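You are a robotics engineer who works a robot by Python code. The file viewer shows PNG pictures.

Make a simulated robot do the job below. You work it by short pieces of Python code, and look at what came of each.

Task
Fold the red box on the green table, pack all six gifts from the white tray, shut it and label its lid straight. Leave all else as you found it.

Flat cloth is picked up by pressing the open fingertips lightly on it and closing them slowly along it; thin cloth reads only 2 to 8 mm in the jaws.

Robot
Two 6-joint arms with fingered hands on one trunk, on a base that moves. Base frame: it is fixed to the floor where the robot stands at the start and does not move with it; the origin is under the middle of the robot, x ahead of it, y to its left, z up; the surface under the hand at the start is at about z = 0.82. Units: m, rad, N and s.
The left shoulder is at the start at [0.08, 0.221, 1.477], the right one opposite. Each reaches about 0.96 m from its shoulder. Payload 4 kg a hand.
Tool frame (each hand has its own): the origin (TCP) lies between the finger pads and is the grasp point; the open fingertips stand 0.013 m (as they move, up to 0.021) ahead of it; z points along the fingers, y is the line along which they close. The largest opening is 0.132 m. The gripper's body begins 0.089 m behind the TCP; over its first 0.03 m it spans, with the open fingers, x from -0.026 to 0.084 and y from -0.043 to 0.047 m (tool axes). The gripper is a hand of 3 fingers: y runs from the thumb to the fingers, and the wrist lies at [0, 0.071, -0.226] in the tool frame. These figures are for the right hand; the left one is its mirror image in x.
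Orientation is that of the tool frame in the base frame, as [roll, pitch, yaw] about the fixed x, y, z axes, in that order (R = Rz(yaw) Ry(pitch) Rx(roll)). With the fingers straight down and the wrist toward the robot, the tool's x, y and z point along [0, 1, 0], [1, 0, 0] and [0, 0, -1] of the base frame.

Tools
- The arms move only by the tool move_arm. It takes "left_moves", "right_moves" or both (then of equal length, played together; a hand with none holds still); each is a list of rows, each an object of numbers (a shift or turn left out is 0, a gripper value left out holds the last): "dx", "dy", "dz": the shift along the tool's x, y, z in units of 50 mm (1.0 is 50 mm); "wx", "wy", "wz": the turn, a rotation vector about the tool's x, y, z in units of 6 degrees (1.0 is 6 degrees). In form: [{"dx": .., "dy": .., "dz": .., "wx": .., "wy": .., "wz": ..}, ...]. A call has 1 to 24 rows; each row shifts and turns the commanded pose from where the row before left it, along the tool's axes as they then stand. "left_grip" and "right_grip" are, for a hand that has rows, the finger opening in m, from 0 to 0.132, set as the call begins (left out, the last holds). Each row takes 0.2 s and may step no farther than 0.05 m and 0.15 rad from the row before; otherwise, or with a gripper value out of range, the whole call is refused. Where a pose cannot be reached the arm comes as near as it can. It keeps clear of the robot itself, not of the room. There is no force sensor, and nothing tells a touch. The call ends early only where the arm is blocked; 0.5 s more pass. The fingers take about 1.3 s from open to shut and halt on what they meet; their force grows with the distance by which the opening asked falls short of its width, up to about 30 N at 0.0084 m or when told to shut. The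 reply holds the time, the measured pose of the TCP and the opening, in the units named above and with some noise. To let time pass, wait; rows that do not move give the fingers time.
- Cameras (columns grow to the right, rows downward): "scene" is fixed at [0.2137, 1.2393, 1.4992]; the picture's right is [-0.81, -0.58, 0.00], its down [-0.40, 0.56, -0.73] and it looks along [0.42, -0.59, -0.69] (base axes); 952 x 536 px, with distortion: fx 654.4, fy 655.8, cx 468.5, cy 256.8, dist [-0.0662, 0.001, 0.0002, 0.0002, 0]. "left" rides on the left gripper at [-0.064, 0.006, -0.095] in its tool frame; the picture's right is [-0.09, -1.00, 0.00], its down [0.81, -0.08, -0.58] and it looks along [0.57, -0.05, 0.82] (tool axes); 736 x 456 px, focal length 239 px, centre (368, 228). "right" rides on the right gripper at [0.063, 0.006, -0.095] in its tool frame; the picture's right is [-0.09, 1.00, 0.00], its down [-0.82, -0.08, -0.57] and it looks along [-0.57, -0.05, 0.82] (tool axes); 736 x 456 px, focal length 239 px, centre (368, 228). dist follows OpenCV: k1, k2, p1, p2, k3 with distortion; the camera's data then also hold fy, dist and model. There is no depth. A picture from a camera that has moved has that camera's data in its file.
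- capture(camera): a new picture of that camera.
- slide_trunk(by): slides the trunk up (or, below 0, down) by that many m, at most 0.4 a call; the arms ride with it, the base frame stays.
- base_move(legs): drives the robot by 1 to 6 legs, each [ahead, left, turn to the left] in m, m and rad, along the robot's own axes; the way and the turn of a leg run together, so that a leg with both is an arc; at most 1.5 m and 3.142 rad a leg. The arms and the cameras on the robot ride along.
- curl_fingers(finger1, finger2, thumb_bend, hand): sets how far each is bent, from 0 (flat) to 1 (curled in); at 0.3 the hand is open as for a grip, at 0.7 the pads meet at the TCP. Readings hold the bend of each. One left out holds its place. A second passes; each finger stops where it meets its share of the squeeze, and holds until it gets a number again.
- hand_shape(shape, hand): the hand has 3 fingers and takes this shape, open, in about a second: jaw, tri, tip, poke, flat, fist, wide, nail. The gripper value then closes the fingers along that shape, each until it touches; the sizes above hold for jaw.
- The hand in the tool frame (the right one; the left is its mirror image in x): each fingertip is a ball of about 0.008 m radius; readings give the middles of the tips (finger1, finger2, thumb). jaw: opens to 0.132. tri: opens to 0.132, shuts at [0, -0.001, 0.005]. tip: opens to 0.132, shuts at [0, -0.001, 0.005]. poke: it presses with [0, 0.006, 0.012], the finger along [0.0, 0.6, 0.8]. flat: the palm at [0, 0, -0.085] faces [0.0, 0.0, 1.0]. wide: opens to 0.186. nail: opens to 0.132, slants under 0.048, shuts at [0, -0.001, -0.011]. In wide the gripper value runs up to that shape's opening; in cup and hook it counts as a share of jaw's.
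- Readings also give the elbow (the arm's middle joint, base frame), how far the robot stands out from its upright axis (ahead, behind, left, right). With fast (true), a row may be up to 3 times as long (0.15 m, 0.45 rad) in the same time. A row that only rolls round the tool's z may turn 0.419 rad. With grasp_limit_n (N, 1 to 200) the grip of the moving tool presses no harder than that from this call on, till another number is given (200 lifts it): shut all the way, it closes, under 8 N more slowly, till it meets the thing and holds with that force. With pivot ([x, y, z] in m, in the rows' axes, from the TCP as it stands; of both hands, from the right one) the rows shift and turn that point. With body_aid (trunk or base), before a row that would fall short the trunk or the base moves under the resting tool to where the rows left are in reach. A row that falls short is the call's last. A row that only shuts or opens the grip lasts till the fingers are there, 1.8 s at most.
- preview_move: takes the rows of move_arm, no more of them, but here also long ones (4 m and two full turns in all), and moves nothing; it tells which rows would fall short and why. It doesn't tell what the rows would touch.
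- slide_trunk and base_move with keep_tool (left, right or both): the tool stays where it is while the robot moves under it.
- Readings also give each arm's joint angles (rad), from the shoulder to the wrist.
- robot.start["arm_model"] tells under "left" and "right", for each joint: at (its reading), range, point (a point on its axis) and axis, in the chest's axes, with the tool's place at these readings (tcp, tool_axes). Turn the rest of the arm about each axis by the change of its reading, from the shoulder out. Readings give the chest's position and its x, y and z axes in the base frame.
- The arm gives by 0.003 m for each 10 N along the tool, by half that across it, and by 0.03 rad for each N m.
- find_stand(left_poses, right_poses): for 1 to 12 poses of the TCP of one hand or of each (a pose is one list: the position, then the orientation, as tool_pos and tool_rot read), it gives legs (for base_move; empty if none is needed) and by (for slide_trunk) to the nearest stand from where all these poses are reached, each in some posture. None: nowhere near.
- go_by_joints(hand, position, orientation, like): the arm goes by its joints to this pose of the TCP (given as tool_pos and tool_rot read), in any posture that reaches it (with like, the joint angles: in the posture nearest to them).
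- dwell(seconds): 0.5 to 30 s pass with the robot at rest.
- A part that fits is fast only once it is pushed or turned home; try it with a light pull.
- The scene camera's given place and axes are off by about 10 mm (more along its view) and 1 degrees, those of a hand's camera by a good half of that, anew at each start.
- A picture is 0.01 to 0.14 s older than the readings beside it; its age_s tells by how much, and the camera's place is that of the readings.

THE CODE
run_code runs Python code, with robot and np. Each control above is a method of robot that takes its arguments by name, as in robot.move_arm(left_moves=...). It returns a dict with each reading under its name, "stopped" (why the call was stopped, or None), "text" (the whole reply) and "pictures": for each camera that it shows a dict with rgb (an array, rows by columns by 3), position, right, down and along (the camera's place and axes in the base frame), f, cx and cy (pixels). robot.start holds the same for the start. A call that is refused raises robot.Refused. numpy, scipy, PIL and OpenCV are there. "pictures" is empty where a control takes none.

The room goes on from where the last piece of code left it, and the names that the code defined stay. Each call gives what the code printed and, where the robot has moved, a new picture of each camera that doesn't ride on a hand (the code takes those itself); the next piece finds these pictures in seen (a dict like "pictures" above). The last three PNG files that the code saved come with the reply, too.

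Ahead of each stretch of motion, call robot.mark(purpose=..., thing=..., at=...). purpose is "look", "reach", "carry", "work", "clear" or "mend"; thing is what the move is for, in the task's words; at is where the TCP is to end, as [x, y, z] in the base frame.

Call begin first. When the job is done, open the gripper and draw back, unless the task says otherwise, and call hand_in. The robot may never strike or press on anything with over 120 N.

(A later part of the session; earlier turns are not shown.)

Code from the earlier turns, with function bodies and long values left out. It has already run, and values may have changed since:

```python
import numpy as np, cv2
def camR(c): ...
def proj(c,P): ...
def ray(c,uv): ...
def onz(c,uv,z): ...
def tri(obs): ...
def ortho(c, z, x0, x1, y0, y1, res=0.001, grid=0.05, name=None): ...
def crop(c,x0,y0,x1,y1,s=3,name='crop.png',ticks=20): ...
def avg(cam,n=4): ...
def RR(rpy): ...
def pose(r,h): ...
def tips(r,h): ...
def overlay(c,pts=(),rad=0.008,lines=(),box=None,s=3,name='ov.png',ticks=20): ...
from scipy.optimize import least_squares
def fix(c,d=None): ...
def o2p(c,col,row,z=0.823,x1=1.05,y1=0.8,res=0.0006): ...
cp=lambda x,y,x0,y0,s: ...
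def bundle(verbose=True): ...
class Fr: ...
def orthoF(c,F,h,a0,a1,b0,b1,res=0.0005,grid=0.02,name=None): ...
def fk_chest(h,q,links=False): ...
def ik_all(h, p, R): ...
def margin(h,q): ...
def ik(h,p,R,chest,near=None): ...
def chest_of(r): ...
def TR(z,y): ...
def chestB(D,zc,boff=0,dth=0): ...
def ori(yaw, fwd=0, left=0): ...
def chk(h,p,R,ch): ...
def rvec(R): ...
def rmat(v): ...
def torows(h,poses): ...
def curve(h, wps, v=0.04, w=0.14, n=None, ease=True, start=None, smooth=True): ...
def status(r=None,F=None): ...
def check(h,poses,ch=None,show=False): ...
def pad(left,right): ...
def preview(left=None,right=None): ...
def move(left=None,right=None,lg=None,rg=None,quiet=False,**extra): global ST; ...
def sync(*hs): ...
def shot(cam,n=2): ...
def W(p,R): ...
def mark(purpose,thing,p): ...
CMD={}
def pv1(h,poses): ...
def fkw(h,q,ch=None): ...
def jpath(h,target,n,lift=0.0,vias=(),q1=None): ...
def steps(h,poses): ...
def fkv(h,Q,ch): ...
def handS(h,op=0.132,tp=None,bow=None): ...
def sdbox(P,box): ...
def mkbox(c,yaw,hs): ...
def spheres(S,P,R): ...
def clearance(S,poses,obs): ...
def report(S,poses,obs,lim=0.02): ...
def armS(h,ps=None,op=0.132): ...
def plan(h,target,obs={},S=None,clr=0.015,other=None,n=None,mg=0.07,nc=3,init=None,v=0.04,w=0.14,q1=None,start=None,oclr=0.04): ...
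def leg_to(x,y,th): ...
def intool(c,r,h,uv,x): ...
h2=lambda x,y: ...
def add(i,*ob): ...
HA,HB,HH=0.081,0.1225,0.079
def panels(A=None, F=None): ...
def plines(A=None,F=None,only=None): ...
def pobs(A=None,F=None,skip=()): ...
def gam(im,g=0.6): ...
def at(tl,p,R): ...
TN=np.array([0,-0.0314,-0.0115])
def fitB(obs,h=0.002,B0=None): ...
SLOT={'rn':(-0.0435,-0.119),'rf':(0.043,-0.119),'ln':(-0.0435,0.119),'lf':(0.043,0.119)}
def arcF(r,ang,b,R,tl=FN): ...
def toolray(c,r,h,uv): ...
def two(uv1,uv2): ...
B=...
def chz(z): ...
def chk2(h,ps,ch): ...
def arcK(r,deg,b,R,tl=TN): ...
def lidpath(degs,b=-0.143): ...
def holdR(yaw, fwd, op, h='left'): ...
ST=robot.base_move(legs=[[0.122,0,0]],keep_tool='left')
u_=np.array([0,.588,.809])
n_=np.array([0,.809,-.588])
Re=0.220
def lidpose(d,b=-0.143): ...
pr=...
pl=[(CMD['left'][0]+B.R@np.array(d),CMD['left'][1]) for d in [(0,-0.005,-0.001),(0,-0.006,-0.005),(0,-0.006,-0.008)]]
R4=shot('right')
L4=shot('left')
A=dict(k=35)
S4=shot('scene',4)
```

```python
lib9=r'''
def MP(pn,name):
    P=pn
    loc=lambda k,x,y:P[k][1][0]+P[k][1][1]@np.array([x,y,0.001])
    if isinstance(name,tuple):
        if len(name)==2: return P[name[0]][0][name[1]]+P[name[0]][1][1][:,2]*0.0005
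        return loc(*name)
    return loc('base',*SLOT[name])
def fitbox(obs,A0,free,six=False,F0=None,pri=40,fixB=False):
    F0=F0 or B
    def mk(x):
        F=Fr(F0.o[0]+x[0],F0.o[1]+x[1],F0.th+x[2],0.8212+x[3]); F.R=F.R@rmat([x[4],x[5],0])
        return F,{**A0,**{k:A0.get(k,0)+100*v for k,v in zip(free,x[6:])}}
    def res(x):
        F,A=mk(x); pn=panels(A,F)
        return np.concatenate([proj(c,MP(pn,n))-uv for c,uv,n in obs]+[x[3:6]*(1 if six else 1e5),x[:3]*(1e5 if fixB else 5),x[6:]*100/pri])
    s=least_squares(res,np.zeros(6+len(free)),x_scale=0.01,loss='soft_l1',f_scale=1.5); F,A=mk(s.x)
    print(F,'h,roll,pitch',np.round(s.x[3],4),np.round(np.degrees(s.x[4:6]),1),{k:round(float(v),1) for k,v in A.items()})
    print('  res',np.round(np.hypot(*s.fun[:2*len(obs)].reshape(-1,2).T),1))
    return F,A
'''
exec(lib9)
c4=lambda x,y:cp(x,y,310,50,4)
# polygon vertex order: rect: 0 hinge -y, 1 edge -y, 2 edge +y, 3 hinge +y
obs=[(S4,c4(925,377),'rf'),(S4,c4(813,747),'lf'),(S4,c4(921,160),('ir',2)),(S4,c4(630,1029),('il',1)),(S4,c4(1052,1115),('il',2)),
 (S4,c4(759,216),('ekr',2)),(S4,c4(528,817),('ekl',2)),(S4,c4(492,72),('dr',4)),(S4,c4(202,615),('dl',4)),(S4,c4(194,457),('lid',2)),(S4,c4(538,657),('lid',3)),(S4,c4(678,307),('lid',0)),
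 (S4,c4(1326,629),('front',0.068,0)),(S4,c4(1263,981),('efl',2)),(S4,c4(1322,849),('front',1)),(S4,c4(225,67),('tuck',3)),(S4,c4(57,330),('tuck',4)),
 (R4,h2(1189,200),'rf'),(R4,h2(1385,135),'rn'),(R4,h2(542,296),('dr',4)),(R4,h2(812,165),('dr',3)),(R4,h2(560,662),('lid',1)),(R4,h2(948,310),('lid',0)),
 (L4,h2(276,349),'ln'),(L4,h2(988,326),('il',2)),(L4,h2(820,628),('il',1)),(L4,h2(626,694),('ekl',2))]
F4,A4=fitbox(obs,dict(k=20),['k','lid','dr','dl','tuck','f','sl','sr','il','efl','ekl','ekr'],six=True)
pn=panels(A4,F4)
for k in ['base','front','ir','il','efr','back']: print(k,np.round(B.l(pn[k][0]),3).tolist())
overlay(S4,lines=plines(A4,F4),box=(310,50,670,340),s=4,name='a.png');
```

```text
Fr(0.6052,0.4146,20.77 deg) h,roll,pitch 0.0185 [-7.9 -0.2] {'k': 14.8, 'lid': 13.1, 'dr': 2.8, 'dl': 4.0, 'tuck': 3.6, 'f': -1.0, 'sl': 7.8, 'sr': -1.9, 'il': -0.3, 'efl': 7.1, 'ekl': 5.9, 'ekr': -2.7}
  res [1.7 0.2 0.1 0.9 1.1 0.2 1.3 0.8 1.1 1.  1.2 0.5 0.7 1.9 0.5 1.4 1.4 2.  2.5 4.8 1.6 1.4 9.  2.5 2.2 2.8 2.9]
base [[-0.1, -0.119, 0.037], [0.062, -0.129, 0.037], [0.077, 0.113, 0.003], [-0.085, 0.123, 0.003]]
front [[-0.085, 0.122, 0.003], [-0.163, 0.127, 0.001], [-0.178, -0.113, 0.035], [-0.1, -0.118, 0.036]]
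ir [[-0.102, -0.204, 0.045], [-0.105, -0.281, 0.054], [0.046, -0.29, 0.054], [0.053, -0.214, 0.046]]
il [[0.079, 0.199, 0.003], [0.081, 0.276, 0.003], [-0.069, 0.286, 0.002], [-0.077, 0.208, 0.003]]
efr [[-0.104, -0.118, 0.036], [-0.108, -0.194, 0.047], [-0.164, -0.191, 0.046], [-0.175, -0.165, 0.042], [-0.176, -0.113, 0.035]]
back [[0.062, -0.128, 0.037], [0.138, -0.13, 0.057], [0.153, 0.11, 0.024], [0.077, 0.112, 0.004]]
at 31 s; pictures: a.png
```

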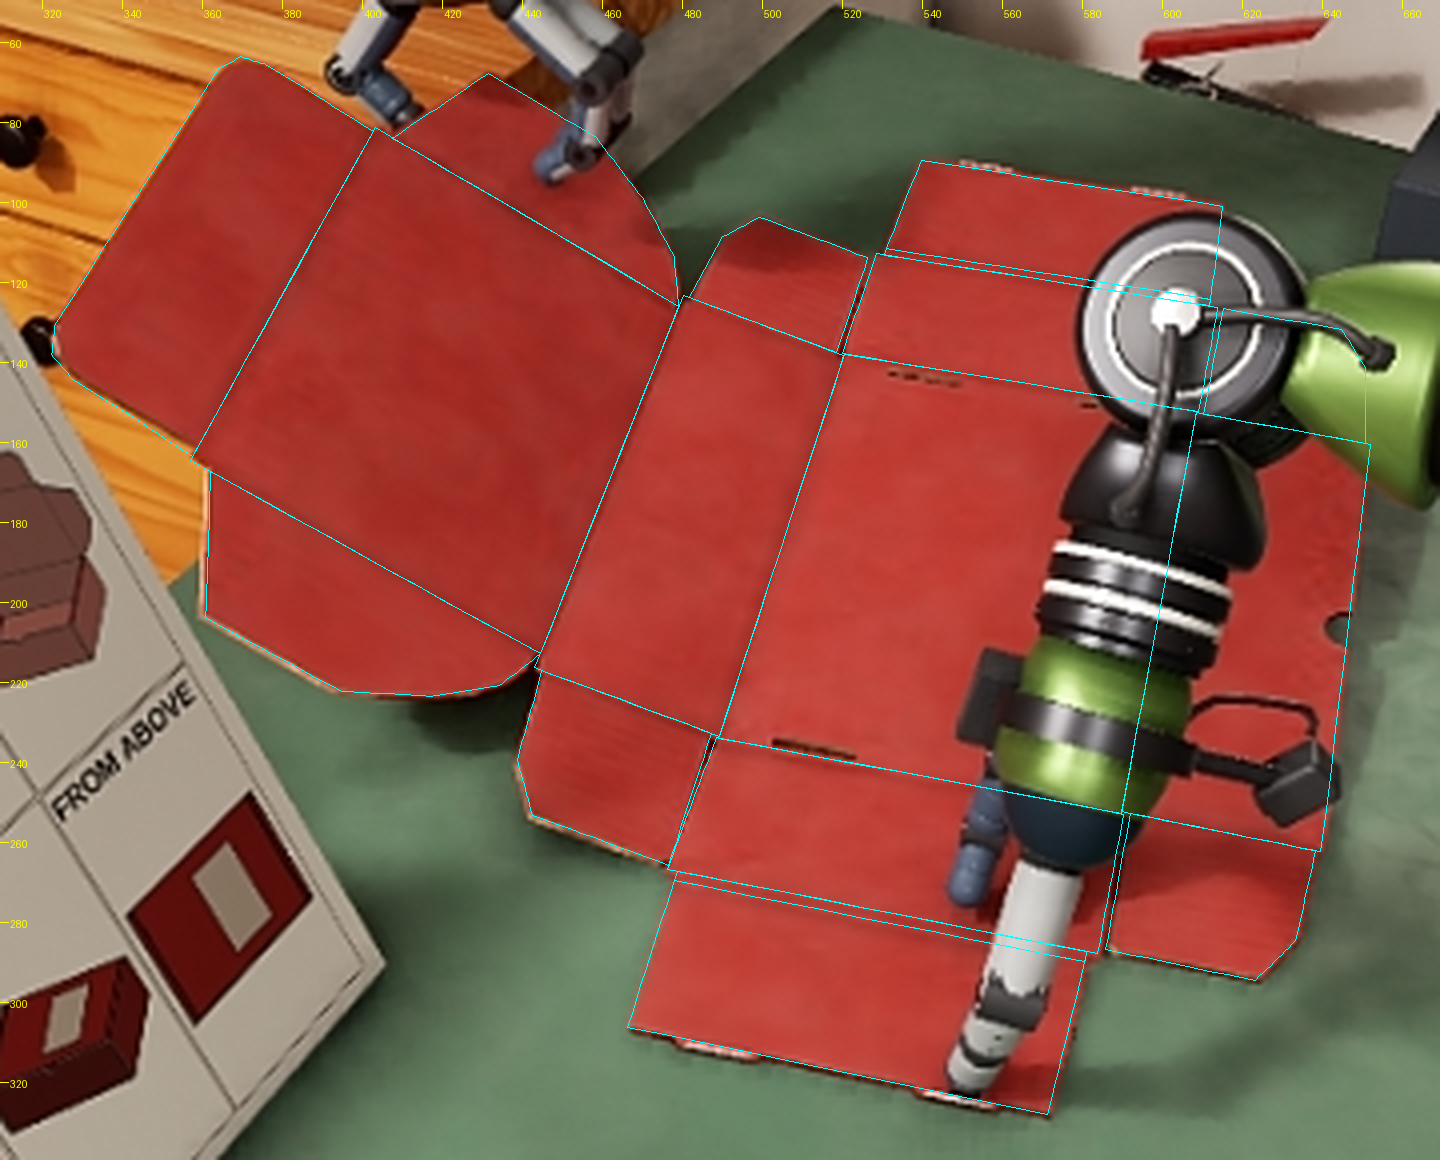

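```python
Bold=B
B=Fr(0.6056,0.4135,np.radians(20.77),0.8212)
fr=pn['dr'][1]; tt=tips(ST,'right')[2]; print('thumb in flap frame',fr[1].T@(tt-fr[0]),'in box',B.l(tt))
def lidpose(d,b=-0.141):
    tilt=np.interp(d,[0,15,40,65,90,125],[-21,-18,-12,-2,8,22]); yaw=np.interp(d,[0,60,110],[166,173,178]); R=ori(yaw,tilt)
    s=np.interp(d,[0,20,60],[0.016,0.019,0.02]); a=np.radians(d)
    p1=at(TN-s*u_+0.0085*n_,[HA+Re*np.cos(a),b,Re*np.sin(a)],R)
    p2=at(TN,[HA+0.198*np.cos(a)+0.009*np.sin(a),b,0.001+0.198*np.sin(a)-0.009*np.cos(a)],R)
    w=np.interp(d,[35,55],[0,1]); return (p1[0]*(1-w)+p2[0]*w,p1[1])
print(B.l(lidpose(22)[0]+lidpose(22)[1]@TN))
Rh,dh=holdR(-90,25,0.06); hl=W([-0.04,0.075,0.0095+dh-0.005],Rh)
pr=curve('right',[lidpose(22)],n=4)
c=CMD['left']; up=lambda ps,d:(ps[0]+np.array([0,0,d]),ps[1])
pl=[c,c]+curve('left',[up(c,0.02),(B.w([-0.04,0.16,0.045]),ori(-90,18)),up(hl,0.02)],v=0.035)+[up(hl,0.009),hl]
check('left',pl); preview(pl,pr)
SL=handS('left',0.06)
for k,l in [(100,12),(115,12),(120,15)]:
    print(k); report(SL,[hl],pobs(dict(k=k,lid=l),skip=['base','sl']),0.04)
print(robot.preview_move(left_moves=torows('left',[hl]*12),right_moves=torows('right',[lidpose(d) for d in np.linspace(22,125,12)]))['text'])
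```

```text
thumb in flap frame [ 0.02    0.1265 -0.01  ] in box [ 0.2731 -0.1215  0.11  ]
[ 0.2752 -0.1401  0.064 ]
left 12 rows; margins [0.48 0.48 0.45 0.48 0.46 0.46 0.48 0.34 0.22 0.17 0.19 0.21] max dq 0.21 end q [-1.02 -0.41  1.87 -0.65 -1.8  -0.45]
every row is in reach
left fingertips at the last pose, as now bent (base frame): [[0.549, 0.427, 0.825], [0.569, 0.435, 0.834], [0.529, 0.514, 0.823]]
right fingertips at the last pose, as now bent (base frame): [[0.856, 0.36, 0.902], [0.852, 0.384, 0.901], [0.913, 0.381, 0.886]]
100
   near front 0.0210 row 0 sphere 9
   near efl 0.0343 row 0 sphere 30
115
   near front 0.0210 row 0 sphere 9
   near efl 0.0343 row 0 sphere 30
   near lid 0.0318 row 0 sphere 36
   near tuck 0.0092 row 0 sphere 37
   near dl 0.0398 row 0 sphere 33
120
   near front 0.0210 row 0 sphere 9
   near efl 0.0343 row 0 sphere 30
   near lid 0.0058 row 0 sphere 36
   near tuck -0.0294 row 0 sphere 37
   near dl 0.0171 row 0 sphere 33
every row is in reach
left fingertips at the last pose, as now bent (base frame): [[0.549, 0.426, 0.825], [0.569, 0.435, 0.834], [0.529, 0.514, 0.823]]
right fingertips at the last pose, as now bent (base frame): [[0.582, 0.244, 0.966], [0.574, 0.267, 0.967], [0.632, 0.274, 0.991]]
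at 31 s; pictures: scene
```

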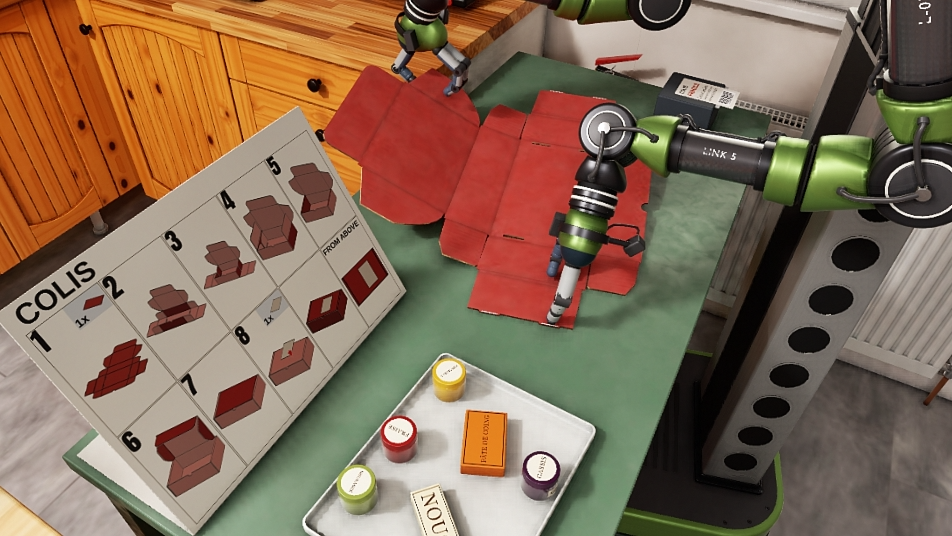

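```python
Rh,dh=holdR(-90,30,0.06); hl=W([-0.04,0.075,0.0095+dh-0.005],Rh)
pr=curve('right',[lidpose(22,-0.137)],n=4)
pl=[c,c]+curve('left',[up(c,0.02),(B.w([-0.04,0.16,0.045]),ori(-90,20)),up(hl,0.02)],v=0.035)+[up(hl,0.009),hl]
mark('mend','red box',hl[0])
move(pl[:5],pr,quiet=True); move(pl[5:],lg=0.06)
R4=shot('right'); S4=shot('scene'); A=dict(k=14,lid=12)
overlay(R4,lines=plines(A),s=2,name='r.png',ticks=0);overlay(S4,lines=plines(A),box=(310,50,670,340),s=4,name='a.png');
```

```text
left tcp [-0.0386  0.0745  0.0177] err [ 1.4 -0.5  6.5] [-0.5 -0.3  0.4] open 0.0604 jaw q [-1.1  -0.43  1.87 -0.69 -1.79 -0.32]
   tips [[-0.0472, 0.037, 0.0119], [-0.0264, 0.0377, 0.0232], [-0.0358, 0.1131, 0.0099]]
right tcp [ 0.241  -0.1283  0.0612] err [-1.4  1.6 -0.4] [-0.2  0.1  0.4] open 0.0447 nail q [-0.21  0.32  1.32 -0.22 -1.28 -2.71]
   tips [[0.2135, -0.134, 0.0798], [0.2179, -0.1111, 0.0793], [0.2737, -0.1342, 0.0642]]
t 35.0 stopped None chest z 1.477
at 35 s; pictures: scene, r.png, a.png
```

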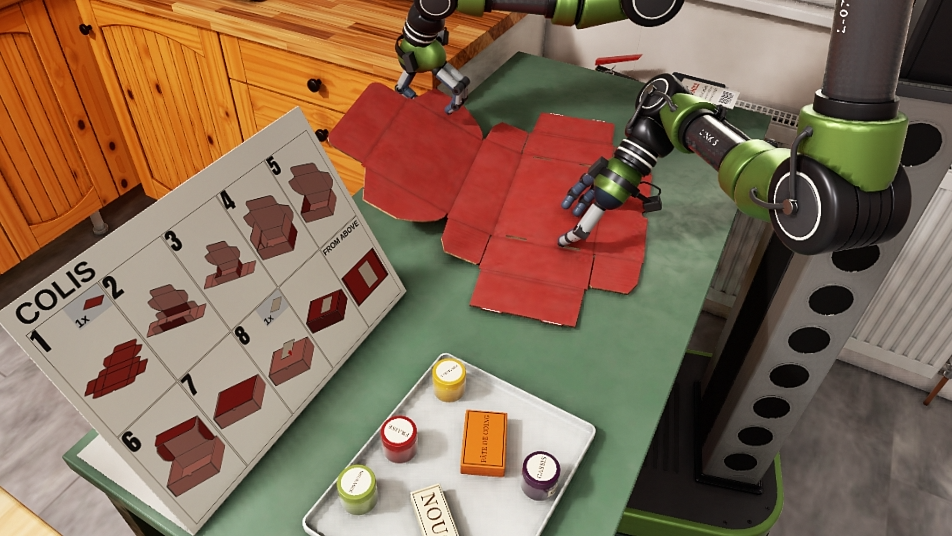

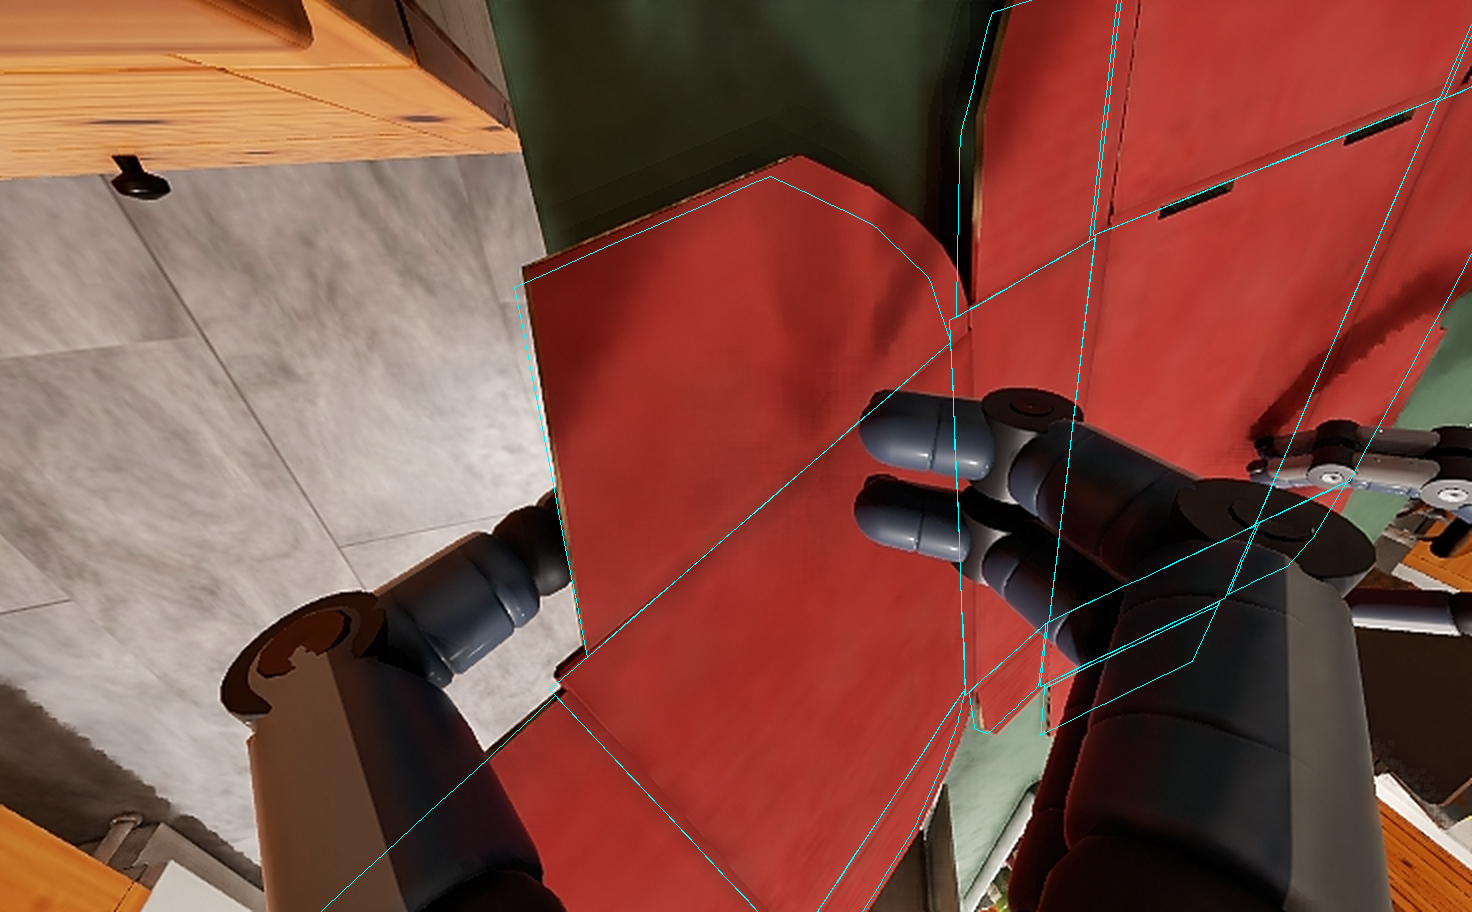

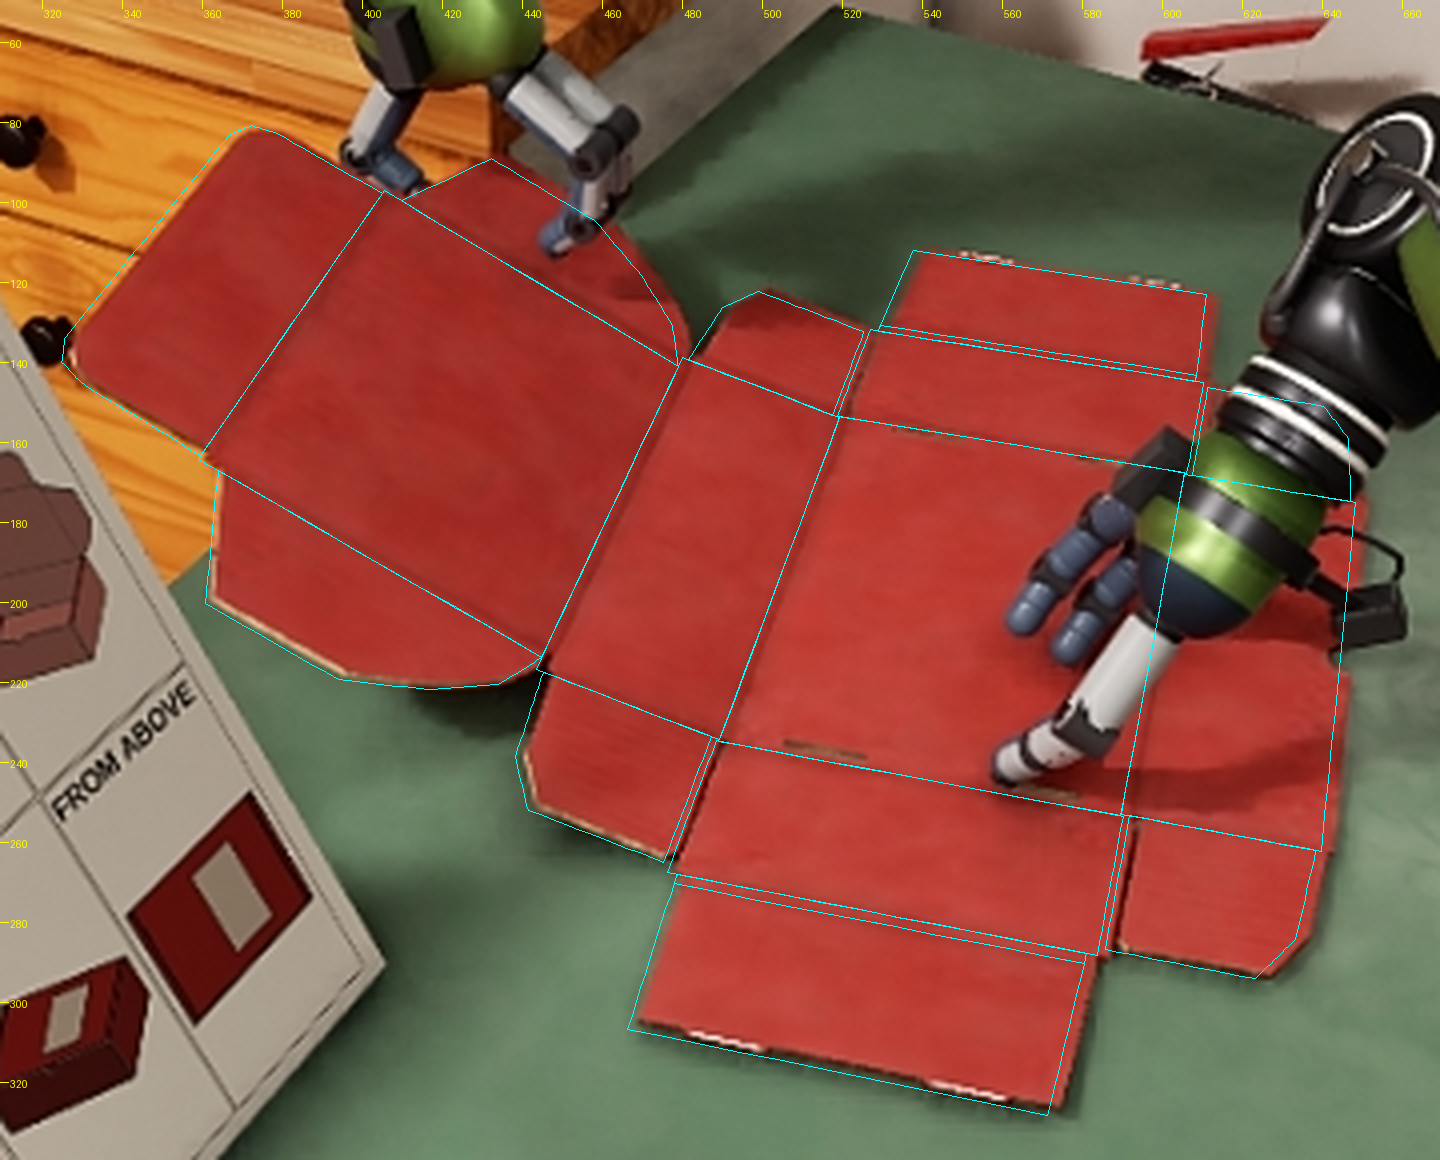

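```python
L4=shot('left')
obs=[(S4,c4(930,434),'rf'),(S4,c4(826,750),'lf'),(S4,c4(922,254),('ir',2)),(S4,c4(1219,296),('ir',1)),(S4,c4(637,1019),('il',1)),(S4,c4(1059,1103),('il',2)),
 (S4,c4(768,290),('ekr',2)),(S4,c4(538,803),('ekl',2)),(S4,c4(495,158),('dr',4)),(S4,c4(212,594),('dl',4)),(S4,c4(204,458),('lid',2)),(S4,c4(549,652),('lid',3)),
 (S4,c4(1272,973),('efl',2)),(S4,c4(1334,849),('front',1)),
 (R4,h2(1196,200),'rf'),(R4,h2(1378,128),'rn'),(R4,h2(524,267),('dr',4)),(R4,h2(800,155),('dr',3)),(R4,h2(558,672),('lid',1)),(R4,h2(970,318),('lid',0))]
B,A=fitbox(obs,dict(k=14,lid=12),['k','lid','dr','dl','sl','sr'])
overlay(L4,lines=plines(A),s=2,name='l.png',ticks=0);
```

```text
Fr(0.6027,0.4100,20.78 deg) h,roll,pitch 0.0 [-0.  0.] {'k': 16.4, 'lid': 7.5, 'dr': 2.1, 'dl': 2.9, 'sl': 1.3, 'sr': -0.8}
  res [1.1 0.5 0.5 1.3 0.9 0.7 1.2 0.9 1.8 1.7 1.  1.7 1.4 0.5 2.9 2.7 3.8 1.6 0.6 7.9]
at 35 s; pictures: l.png
```

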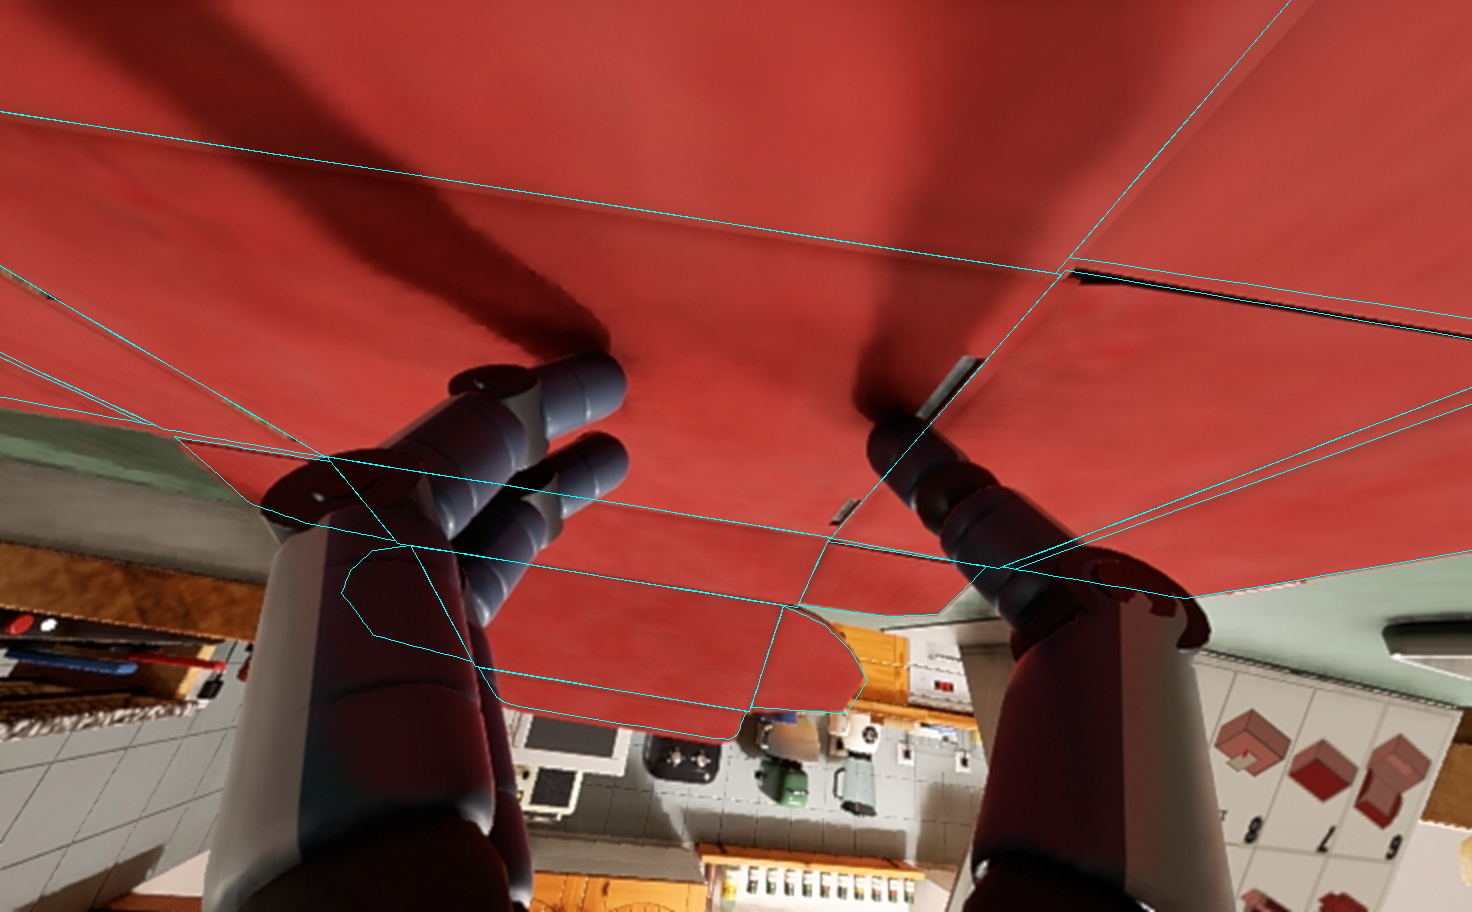

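```python
pr=[lidpose(d,np.interp(d,[22,70],[-0.137,-0.143])) for d in [24,28,34,41,48,55,62,69,76,80]]
check('right',pr); print(steps('right',pr))
mark('work','red box',pr[-1][0])
move(right=pr)
def look(A,sbox=(380,0,740,290),cams='rls'):
    global RC,LC,SC
    RC=shot('right'); LC=shot('left'); SC=shot('scene',3)
    show(A,sbox,cams)
def show(A,sbox=(380,0,740,290),cams='rls',F=None):
    global cS
    ln=plines(A,F) if A is not None else []
    if 'r' in cams: overlay(RC,lines=ln,s=2,name='r.png',ticks=0)
    if 'l' in cams: overlay(LC,lines=ln,s=2,name='l.png',ticks=0)
    if 's' in cams: overlay(SC,lines=ln,box=sbox,s=4,name='s.png',ticks=0); cS=lambda x,y:cp(x,y,sbox[0],sbox[1],4)
look(dict(k=70,lid=15))
```

```text
right 10 rows; margins [0.28 0.27 0.25 0.24 0.23 0.22 0.22 0.23 0.25 0.27] max dq 0.13 end q [-0.34 -0.25  2.28 -0.31 -1.33 -2.73]
(np.float64(0.025654701273582773), np.float64(0.05090503936131683))
left tcp [-0.0351  0.0771  0.0176] err [ 0.9 -0.2  6.4] [-0.9 -0.4  0.1] open 0.0595 jaw q [-1.09 -0.44  1.88 -0.69 -1.78 -0.33]
   tips [[-0.044, 0.0385, 0.0111], [-0.0232, 0.0402, 0.0234], [-0.0321, 0.115, 0.0095]]
right tcp [ 0.0942 -0.138   0.1819] err [0.4 2.3 1.1] [-0.   0.2 -0.2] open 0.0438 nail q [-0.34 -0.25  2.28 -0.31 -1.33 -2.73]
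   tips [[0.0628, -0.147, 0.1899], [0.0647, -0.1237, 0.1909], [0.1243, -0.1408, 0.196]]
t 38.4 stopped None chest z 1.477
at 38 s; pictures: scene, r.png, l.png, s.png
```

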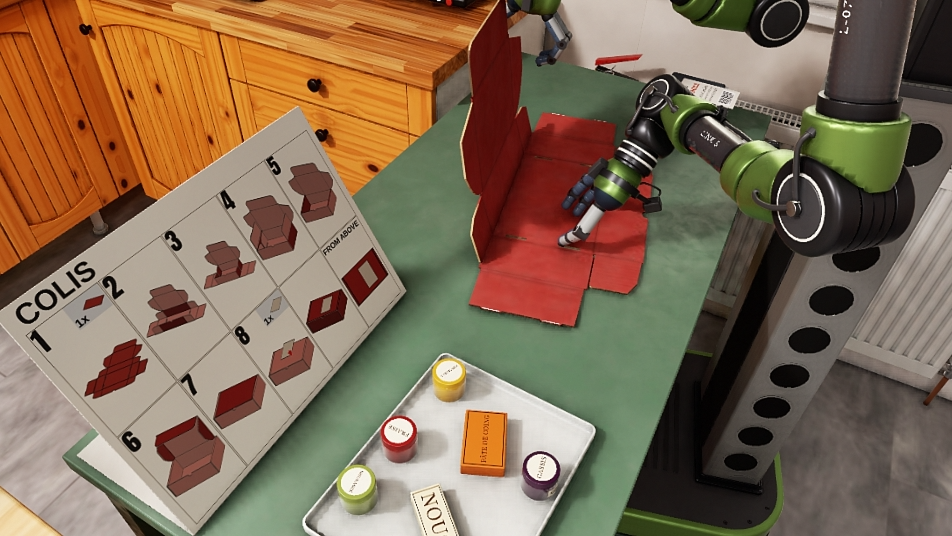

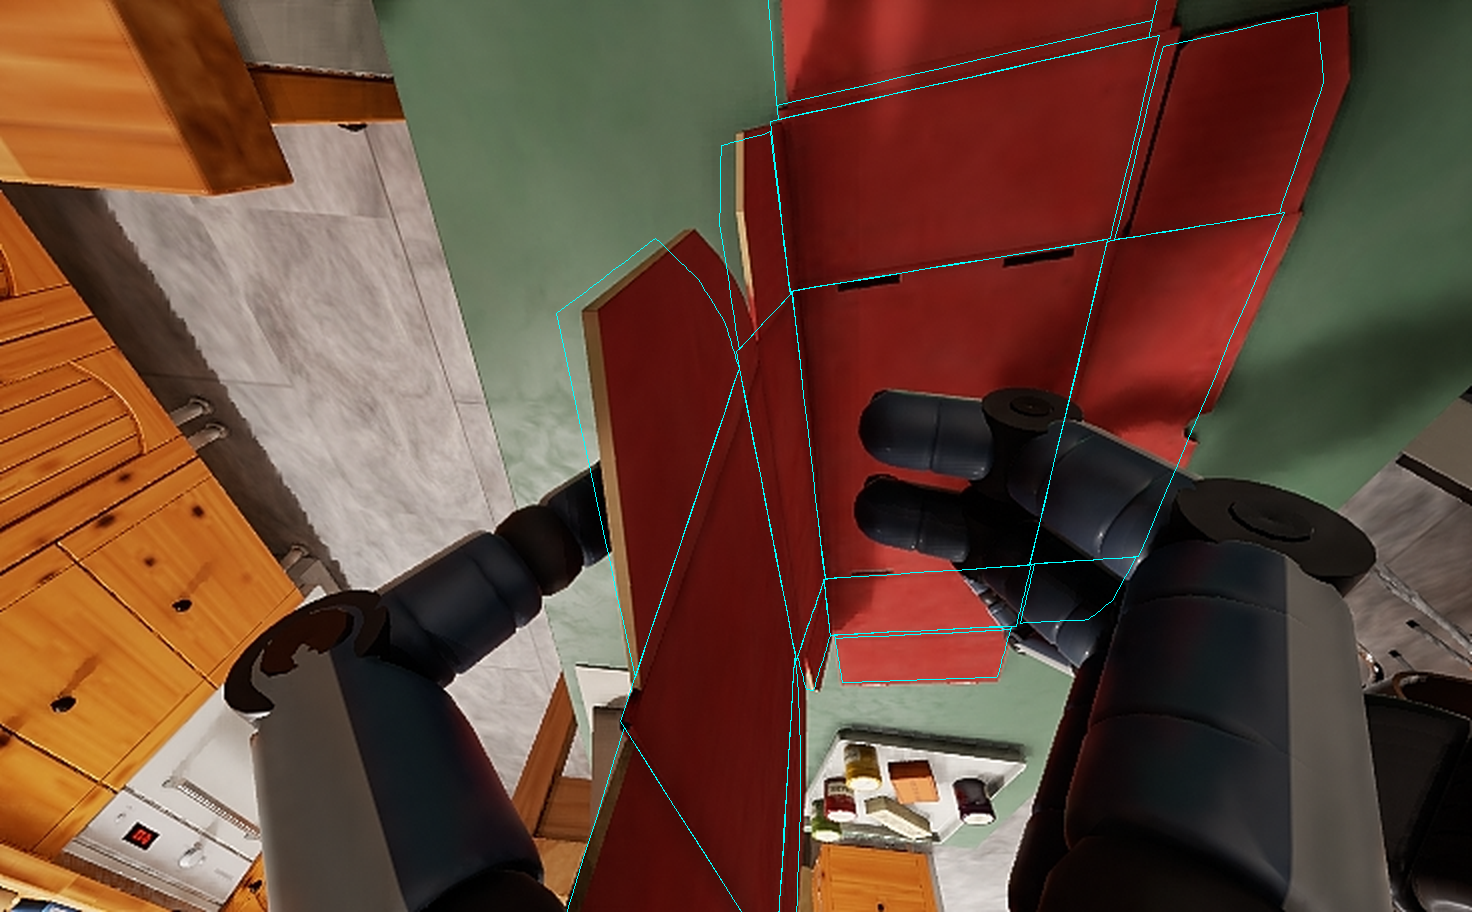

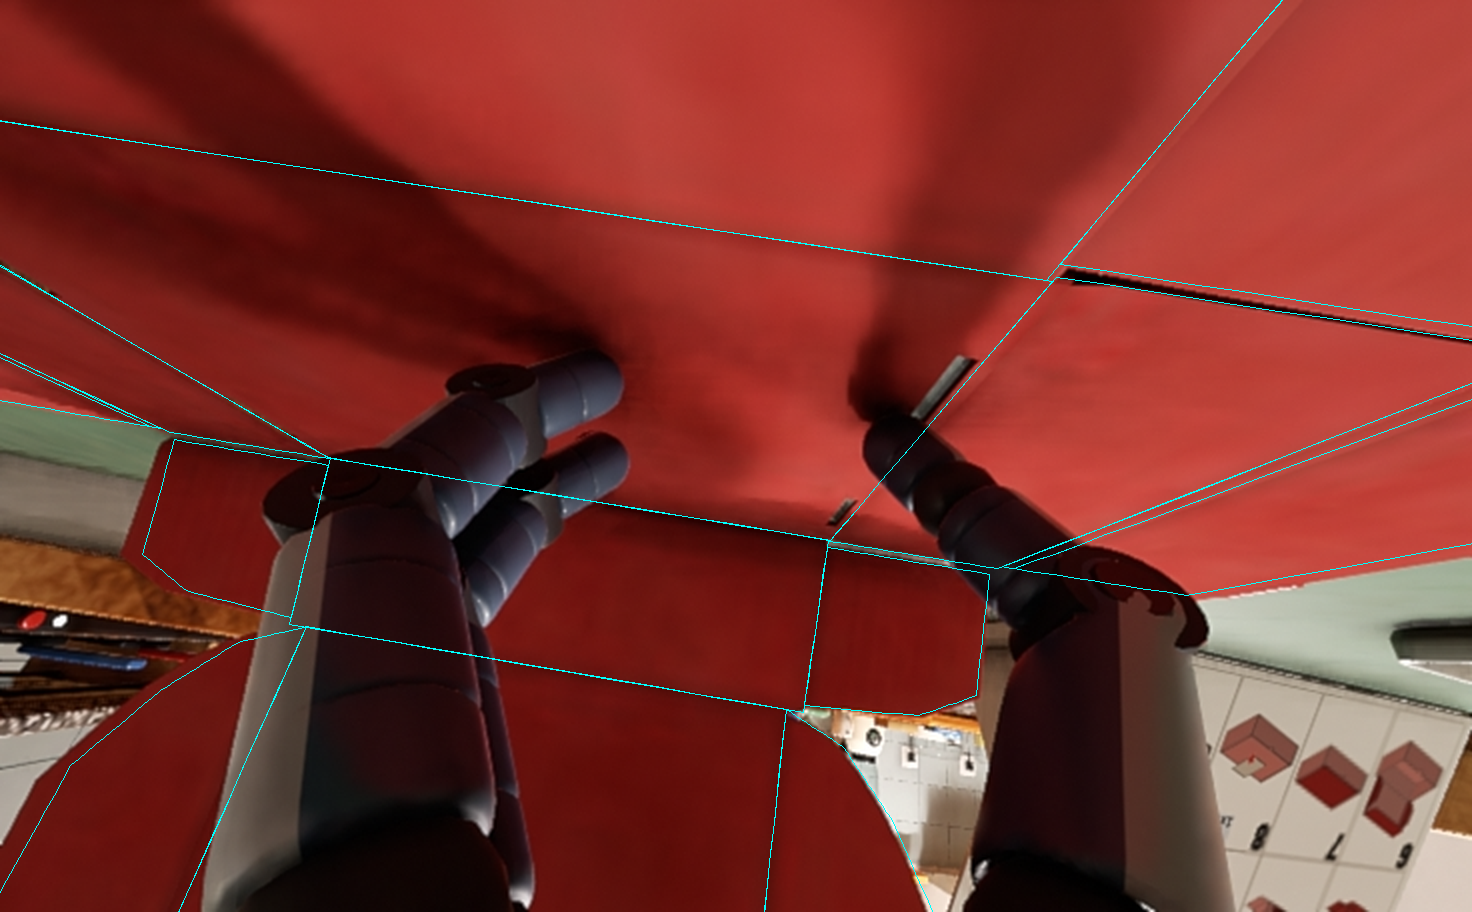

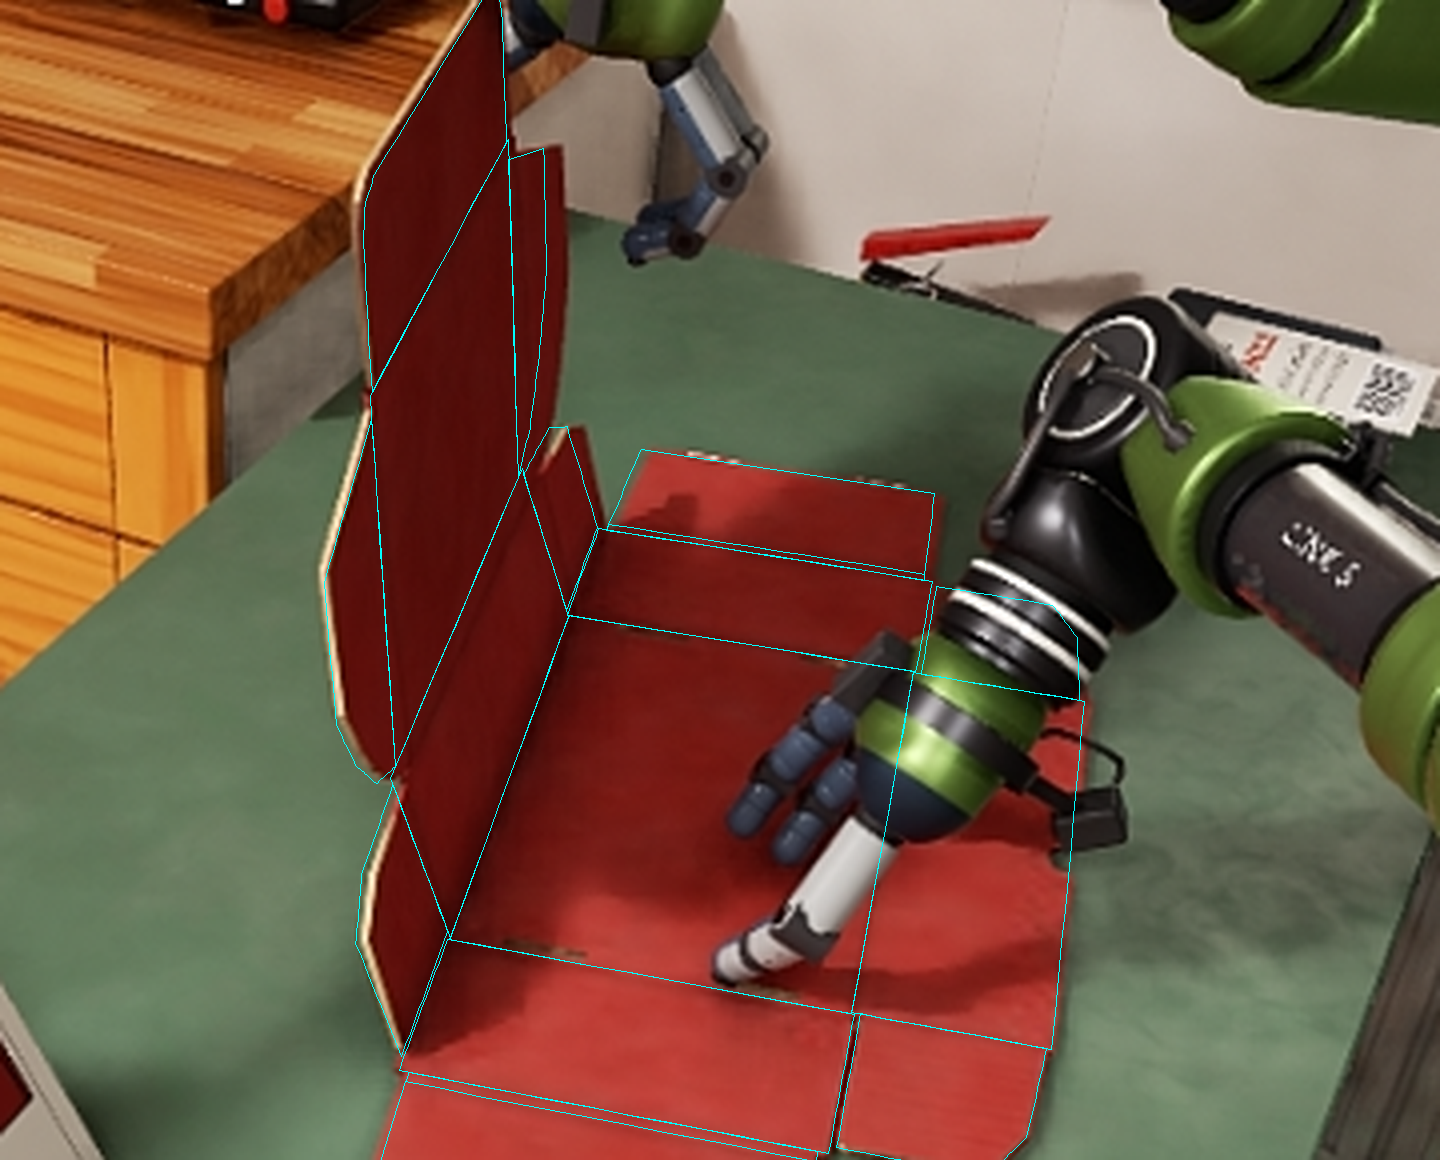

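```python
B=Fr(*B.w([-0.002,0,0])[:2],B.th-np.radians(1.0),0.8212)
pr=[lidpose(d,-0.143) for d in [84,91,98,105,110,113,114]]
check('right',pr); mark('work','red box',pr[-1][0])
move(right=pr)
look(dict(k=107,lid=10),cams='rs')
```

```text
right 7 rows; margins [0.23 0.18 0.14 0.12 0.12 0.13 0.13] max dq 0.14 end q [-0.8  -0.72  2.44 -0.81 -1.08 -2.12]
left tcp [-0.0346  0.0763  0.0178] err [ 0.7 -0.4  6.6] [-0.8 -0.5  0.2] open 0.059 jaw q [-1.09 -0.44  1.88 -0.69 -1.78 -0.33]
   tips [[-0.0428, 0.0375, 0.0113], [-0.022, 0.0396, 0.0236], [-0.0323, 0.1142, 0.0098]]
right tcp [-0.0182 -0.1406  0.166 ] err [-0.4  1.3  0.9] [0.  0.2 0.2] open 0.0435 nail q [-0.79 -0.72  2.43 -0.8  -1.08 -2.12]
   tips [[-0.05, -0.1514, 0.1665], [-0.0497, -0.1281, 0.1676], [0.0079, -0.1416, 0.1868]]
t 40.3 stopped None chest z 1.4779
at 40 s; pictures: scene, r.png, s.png
```

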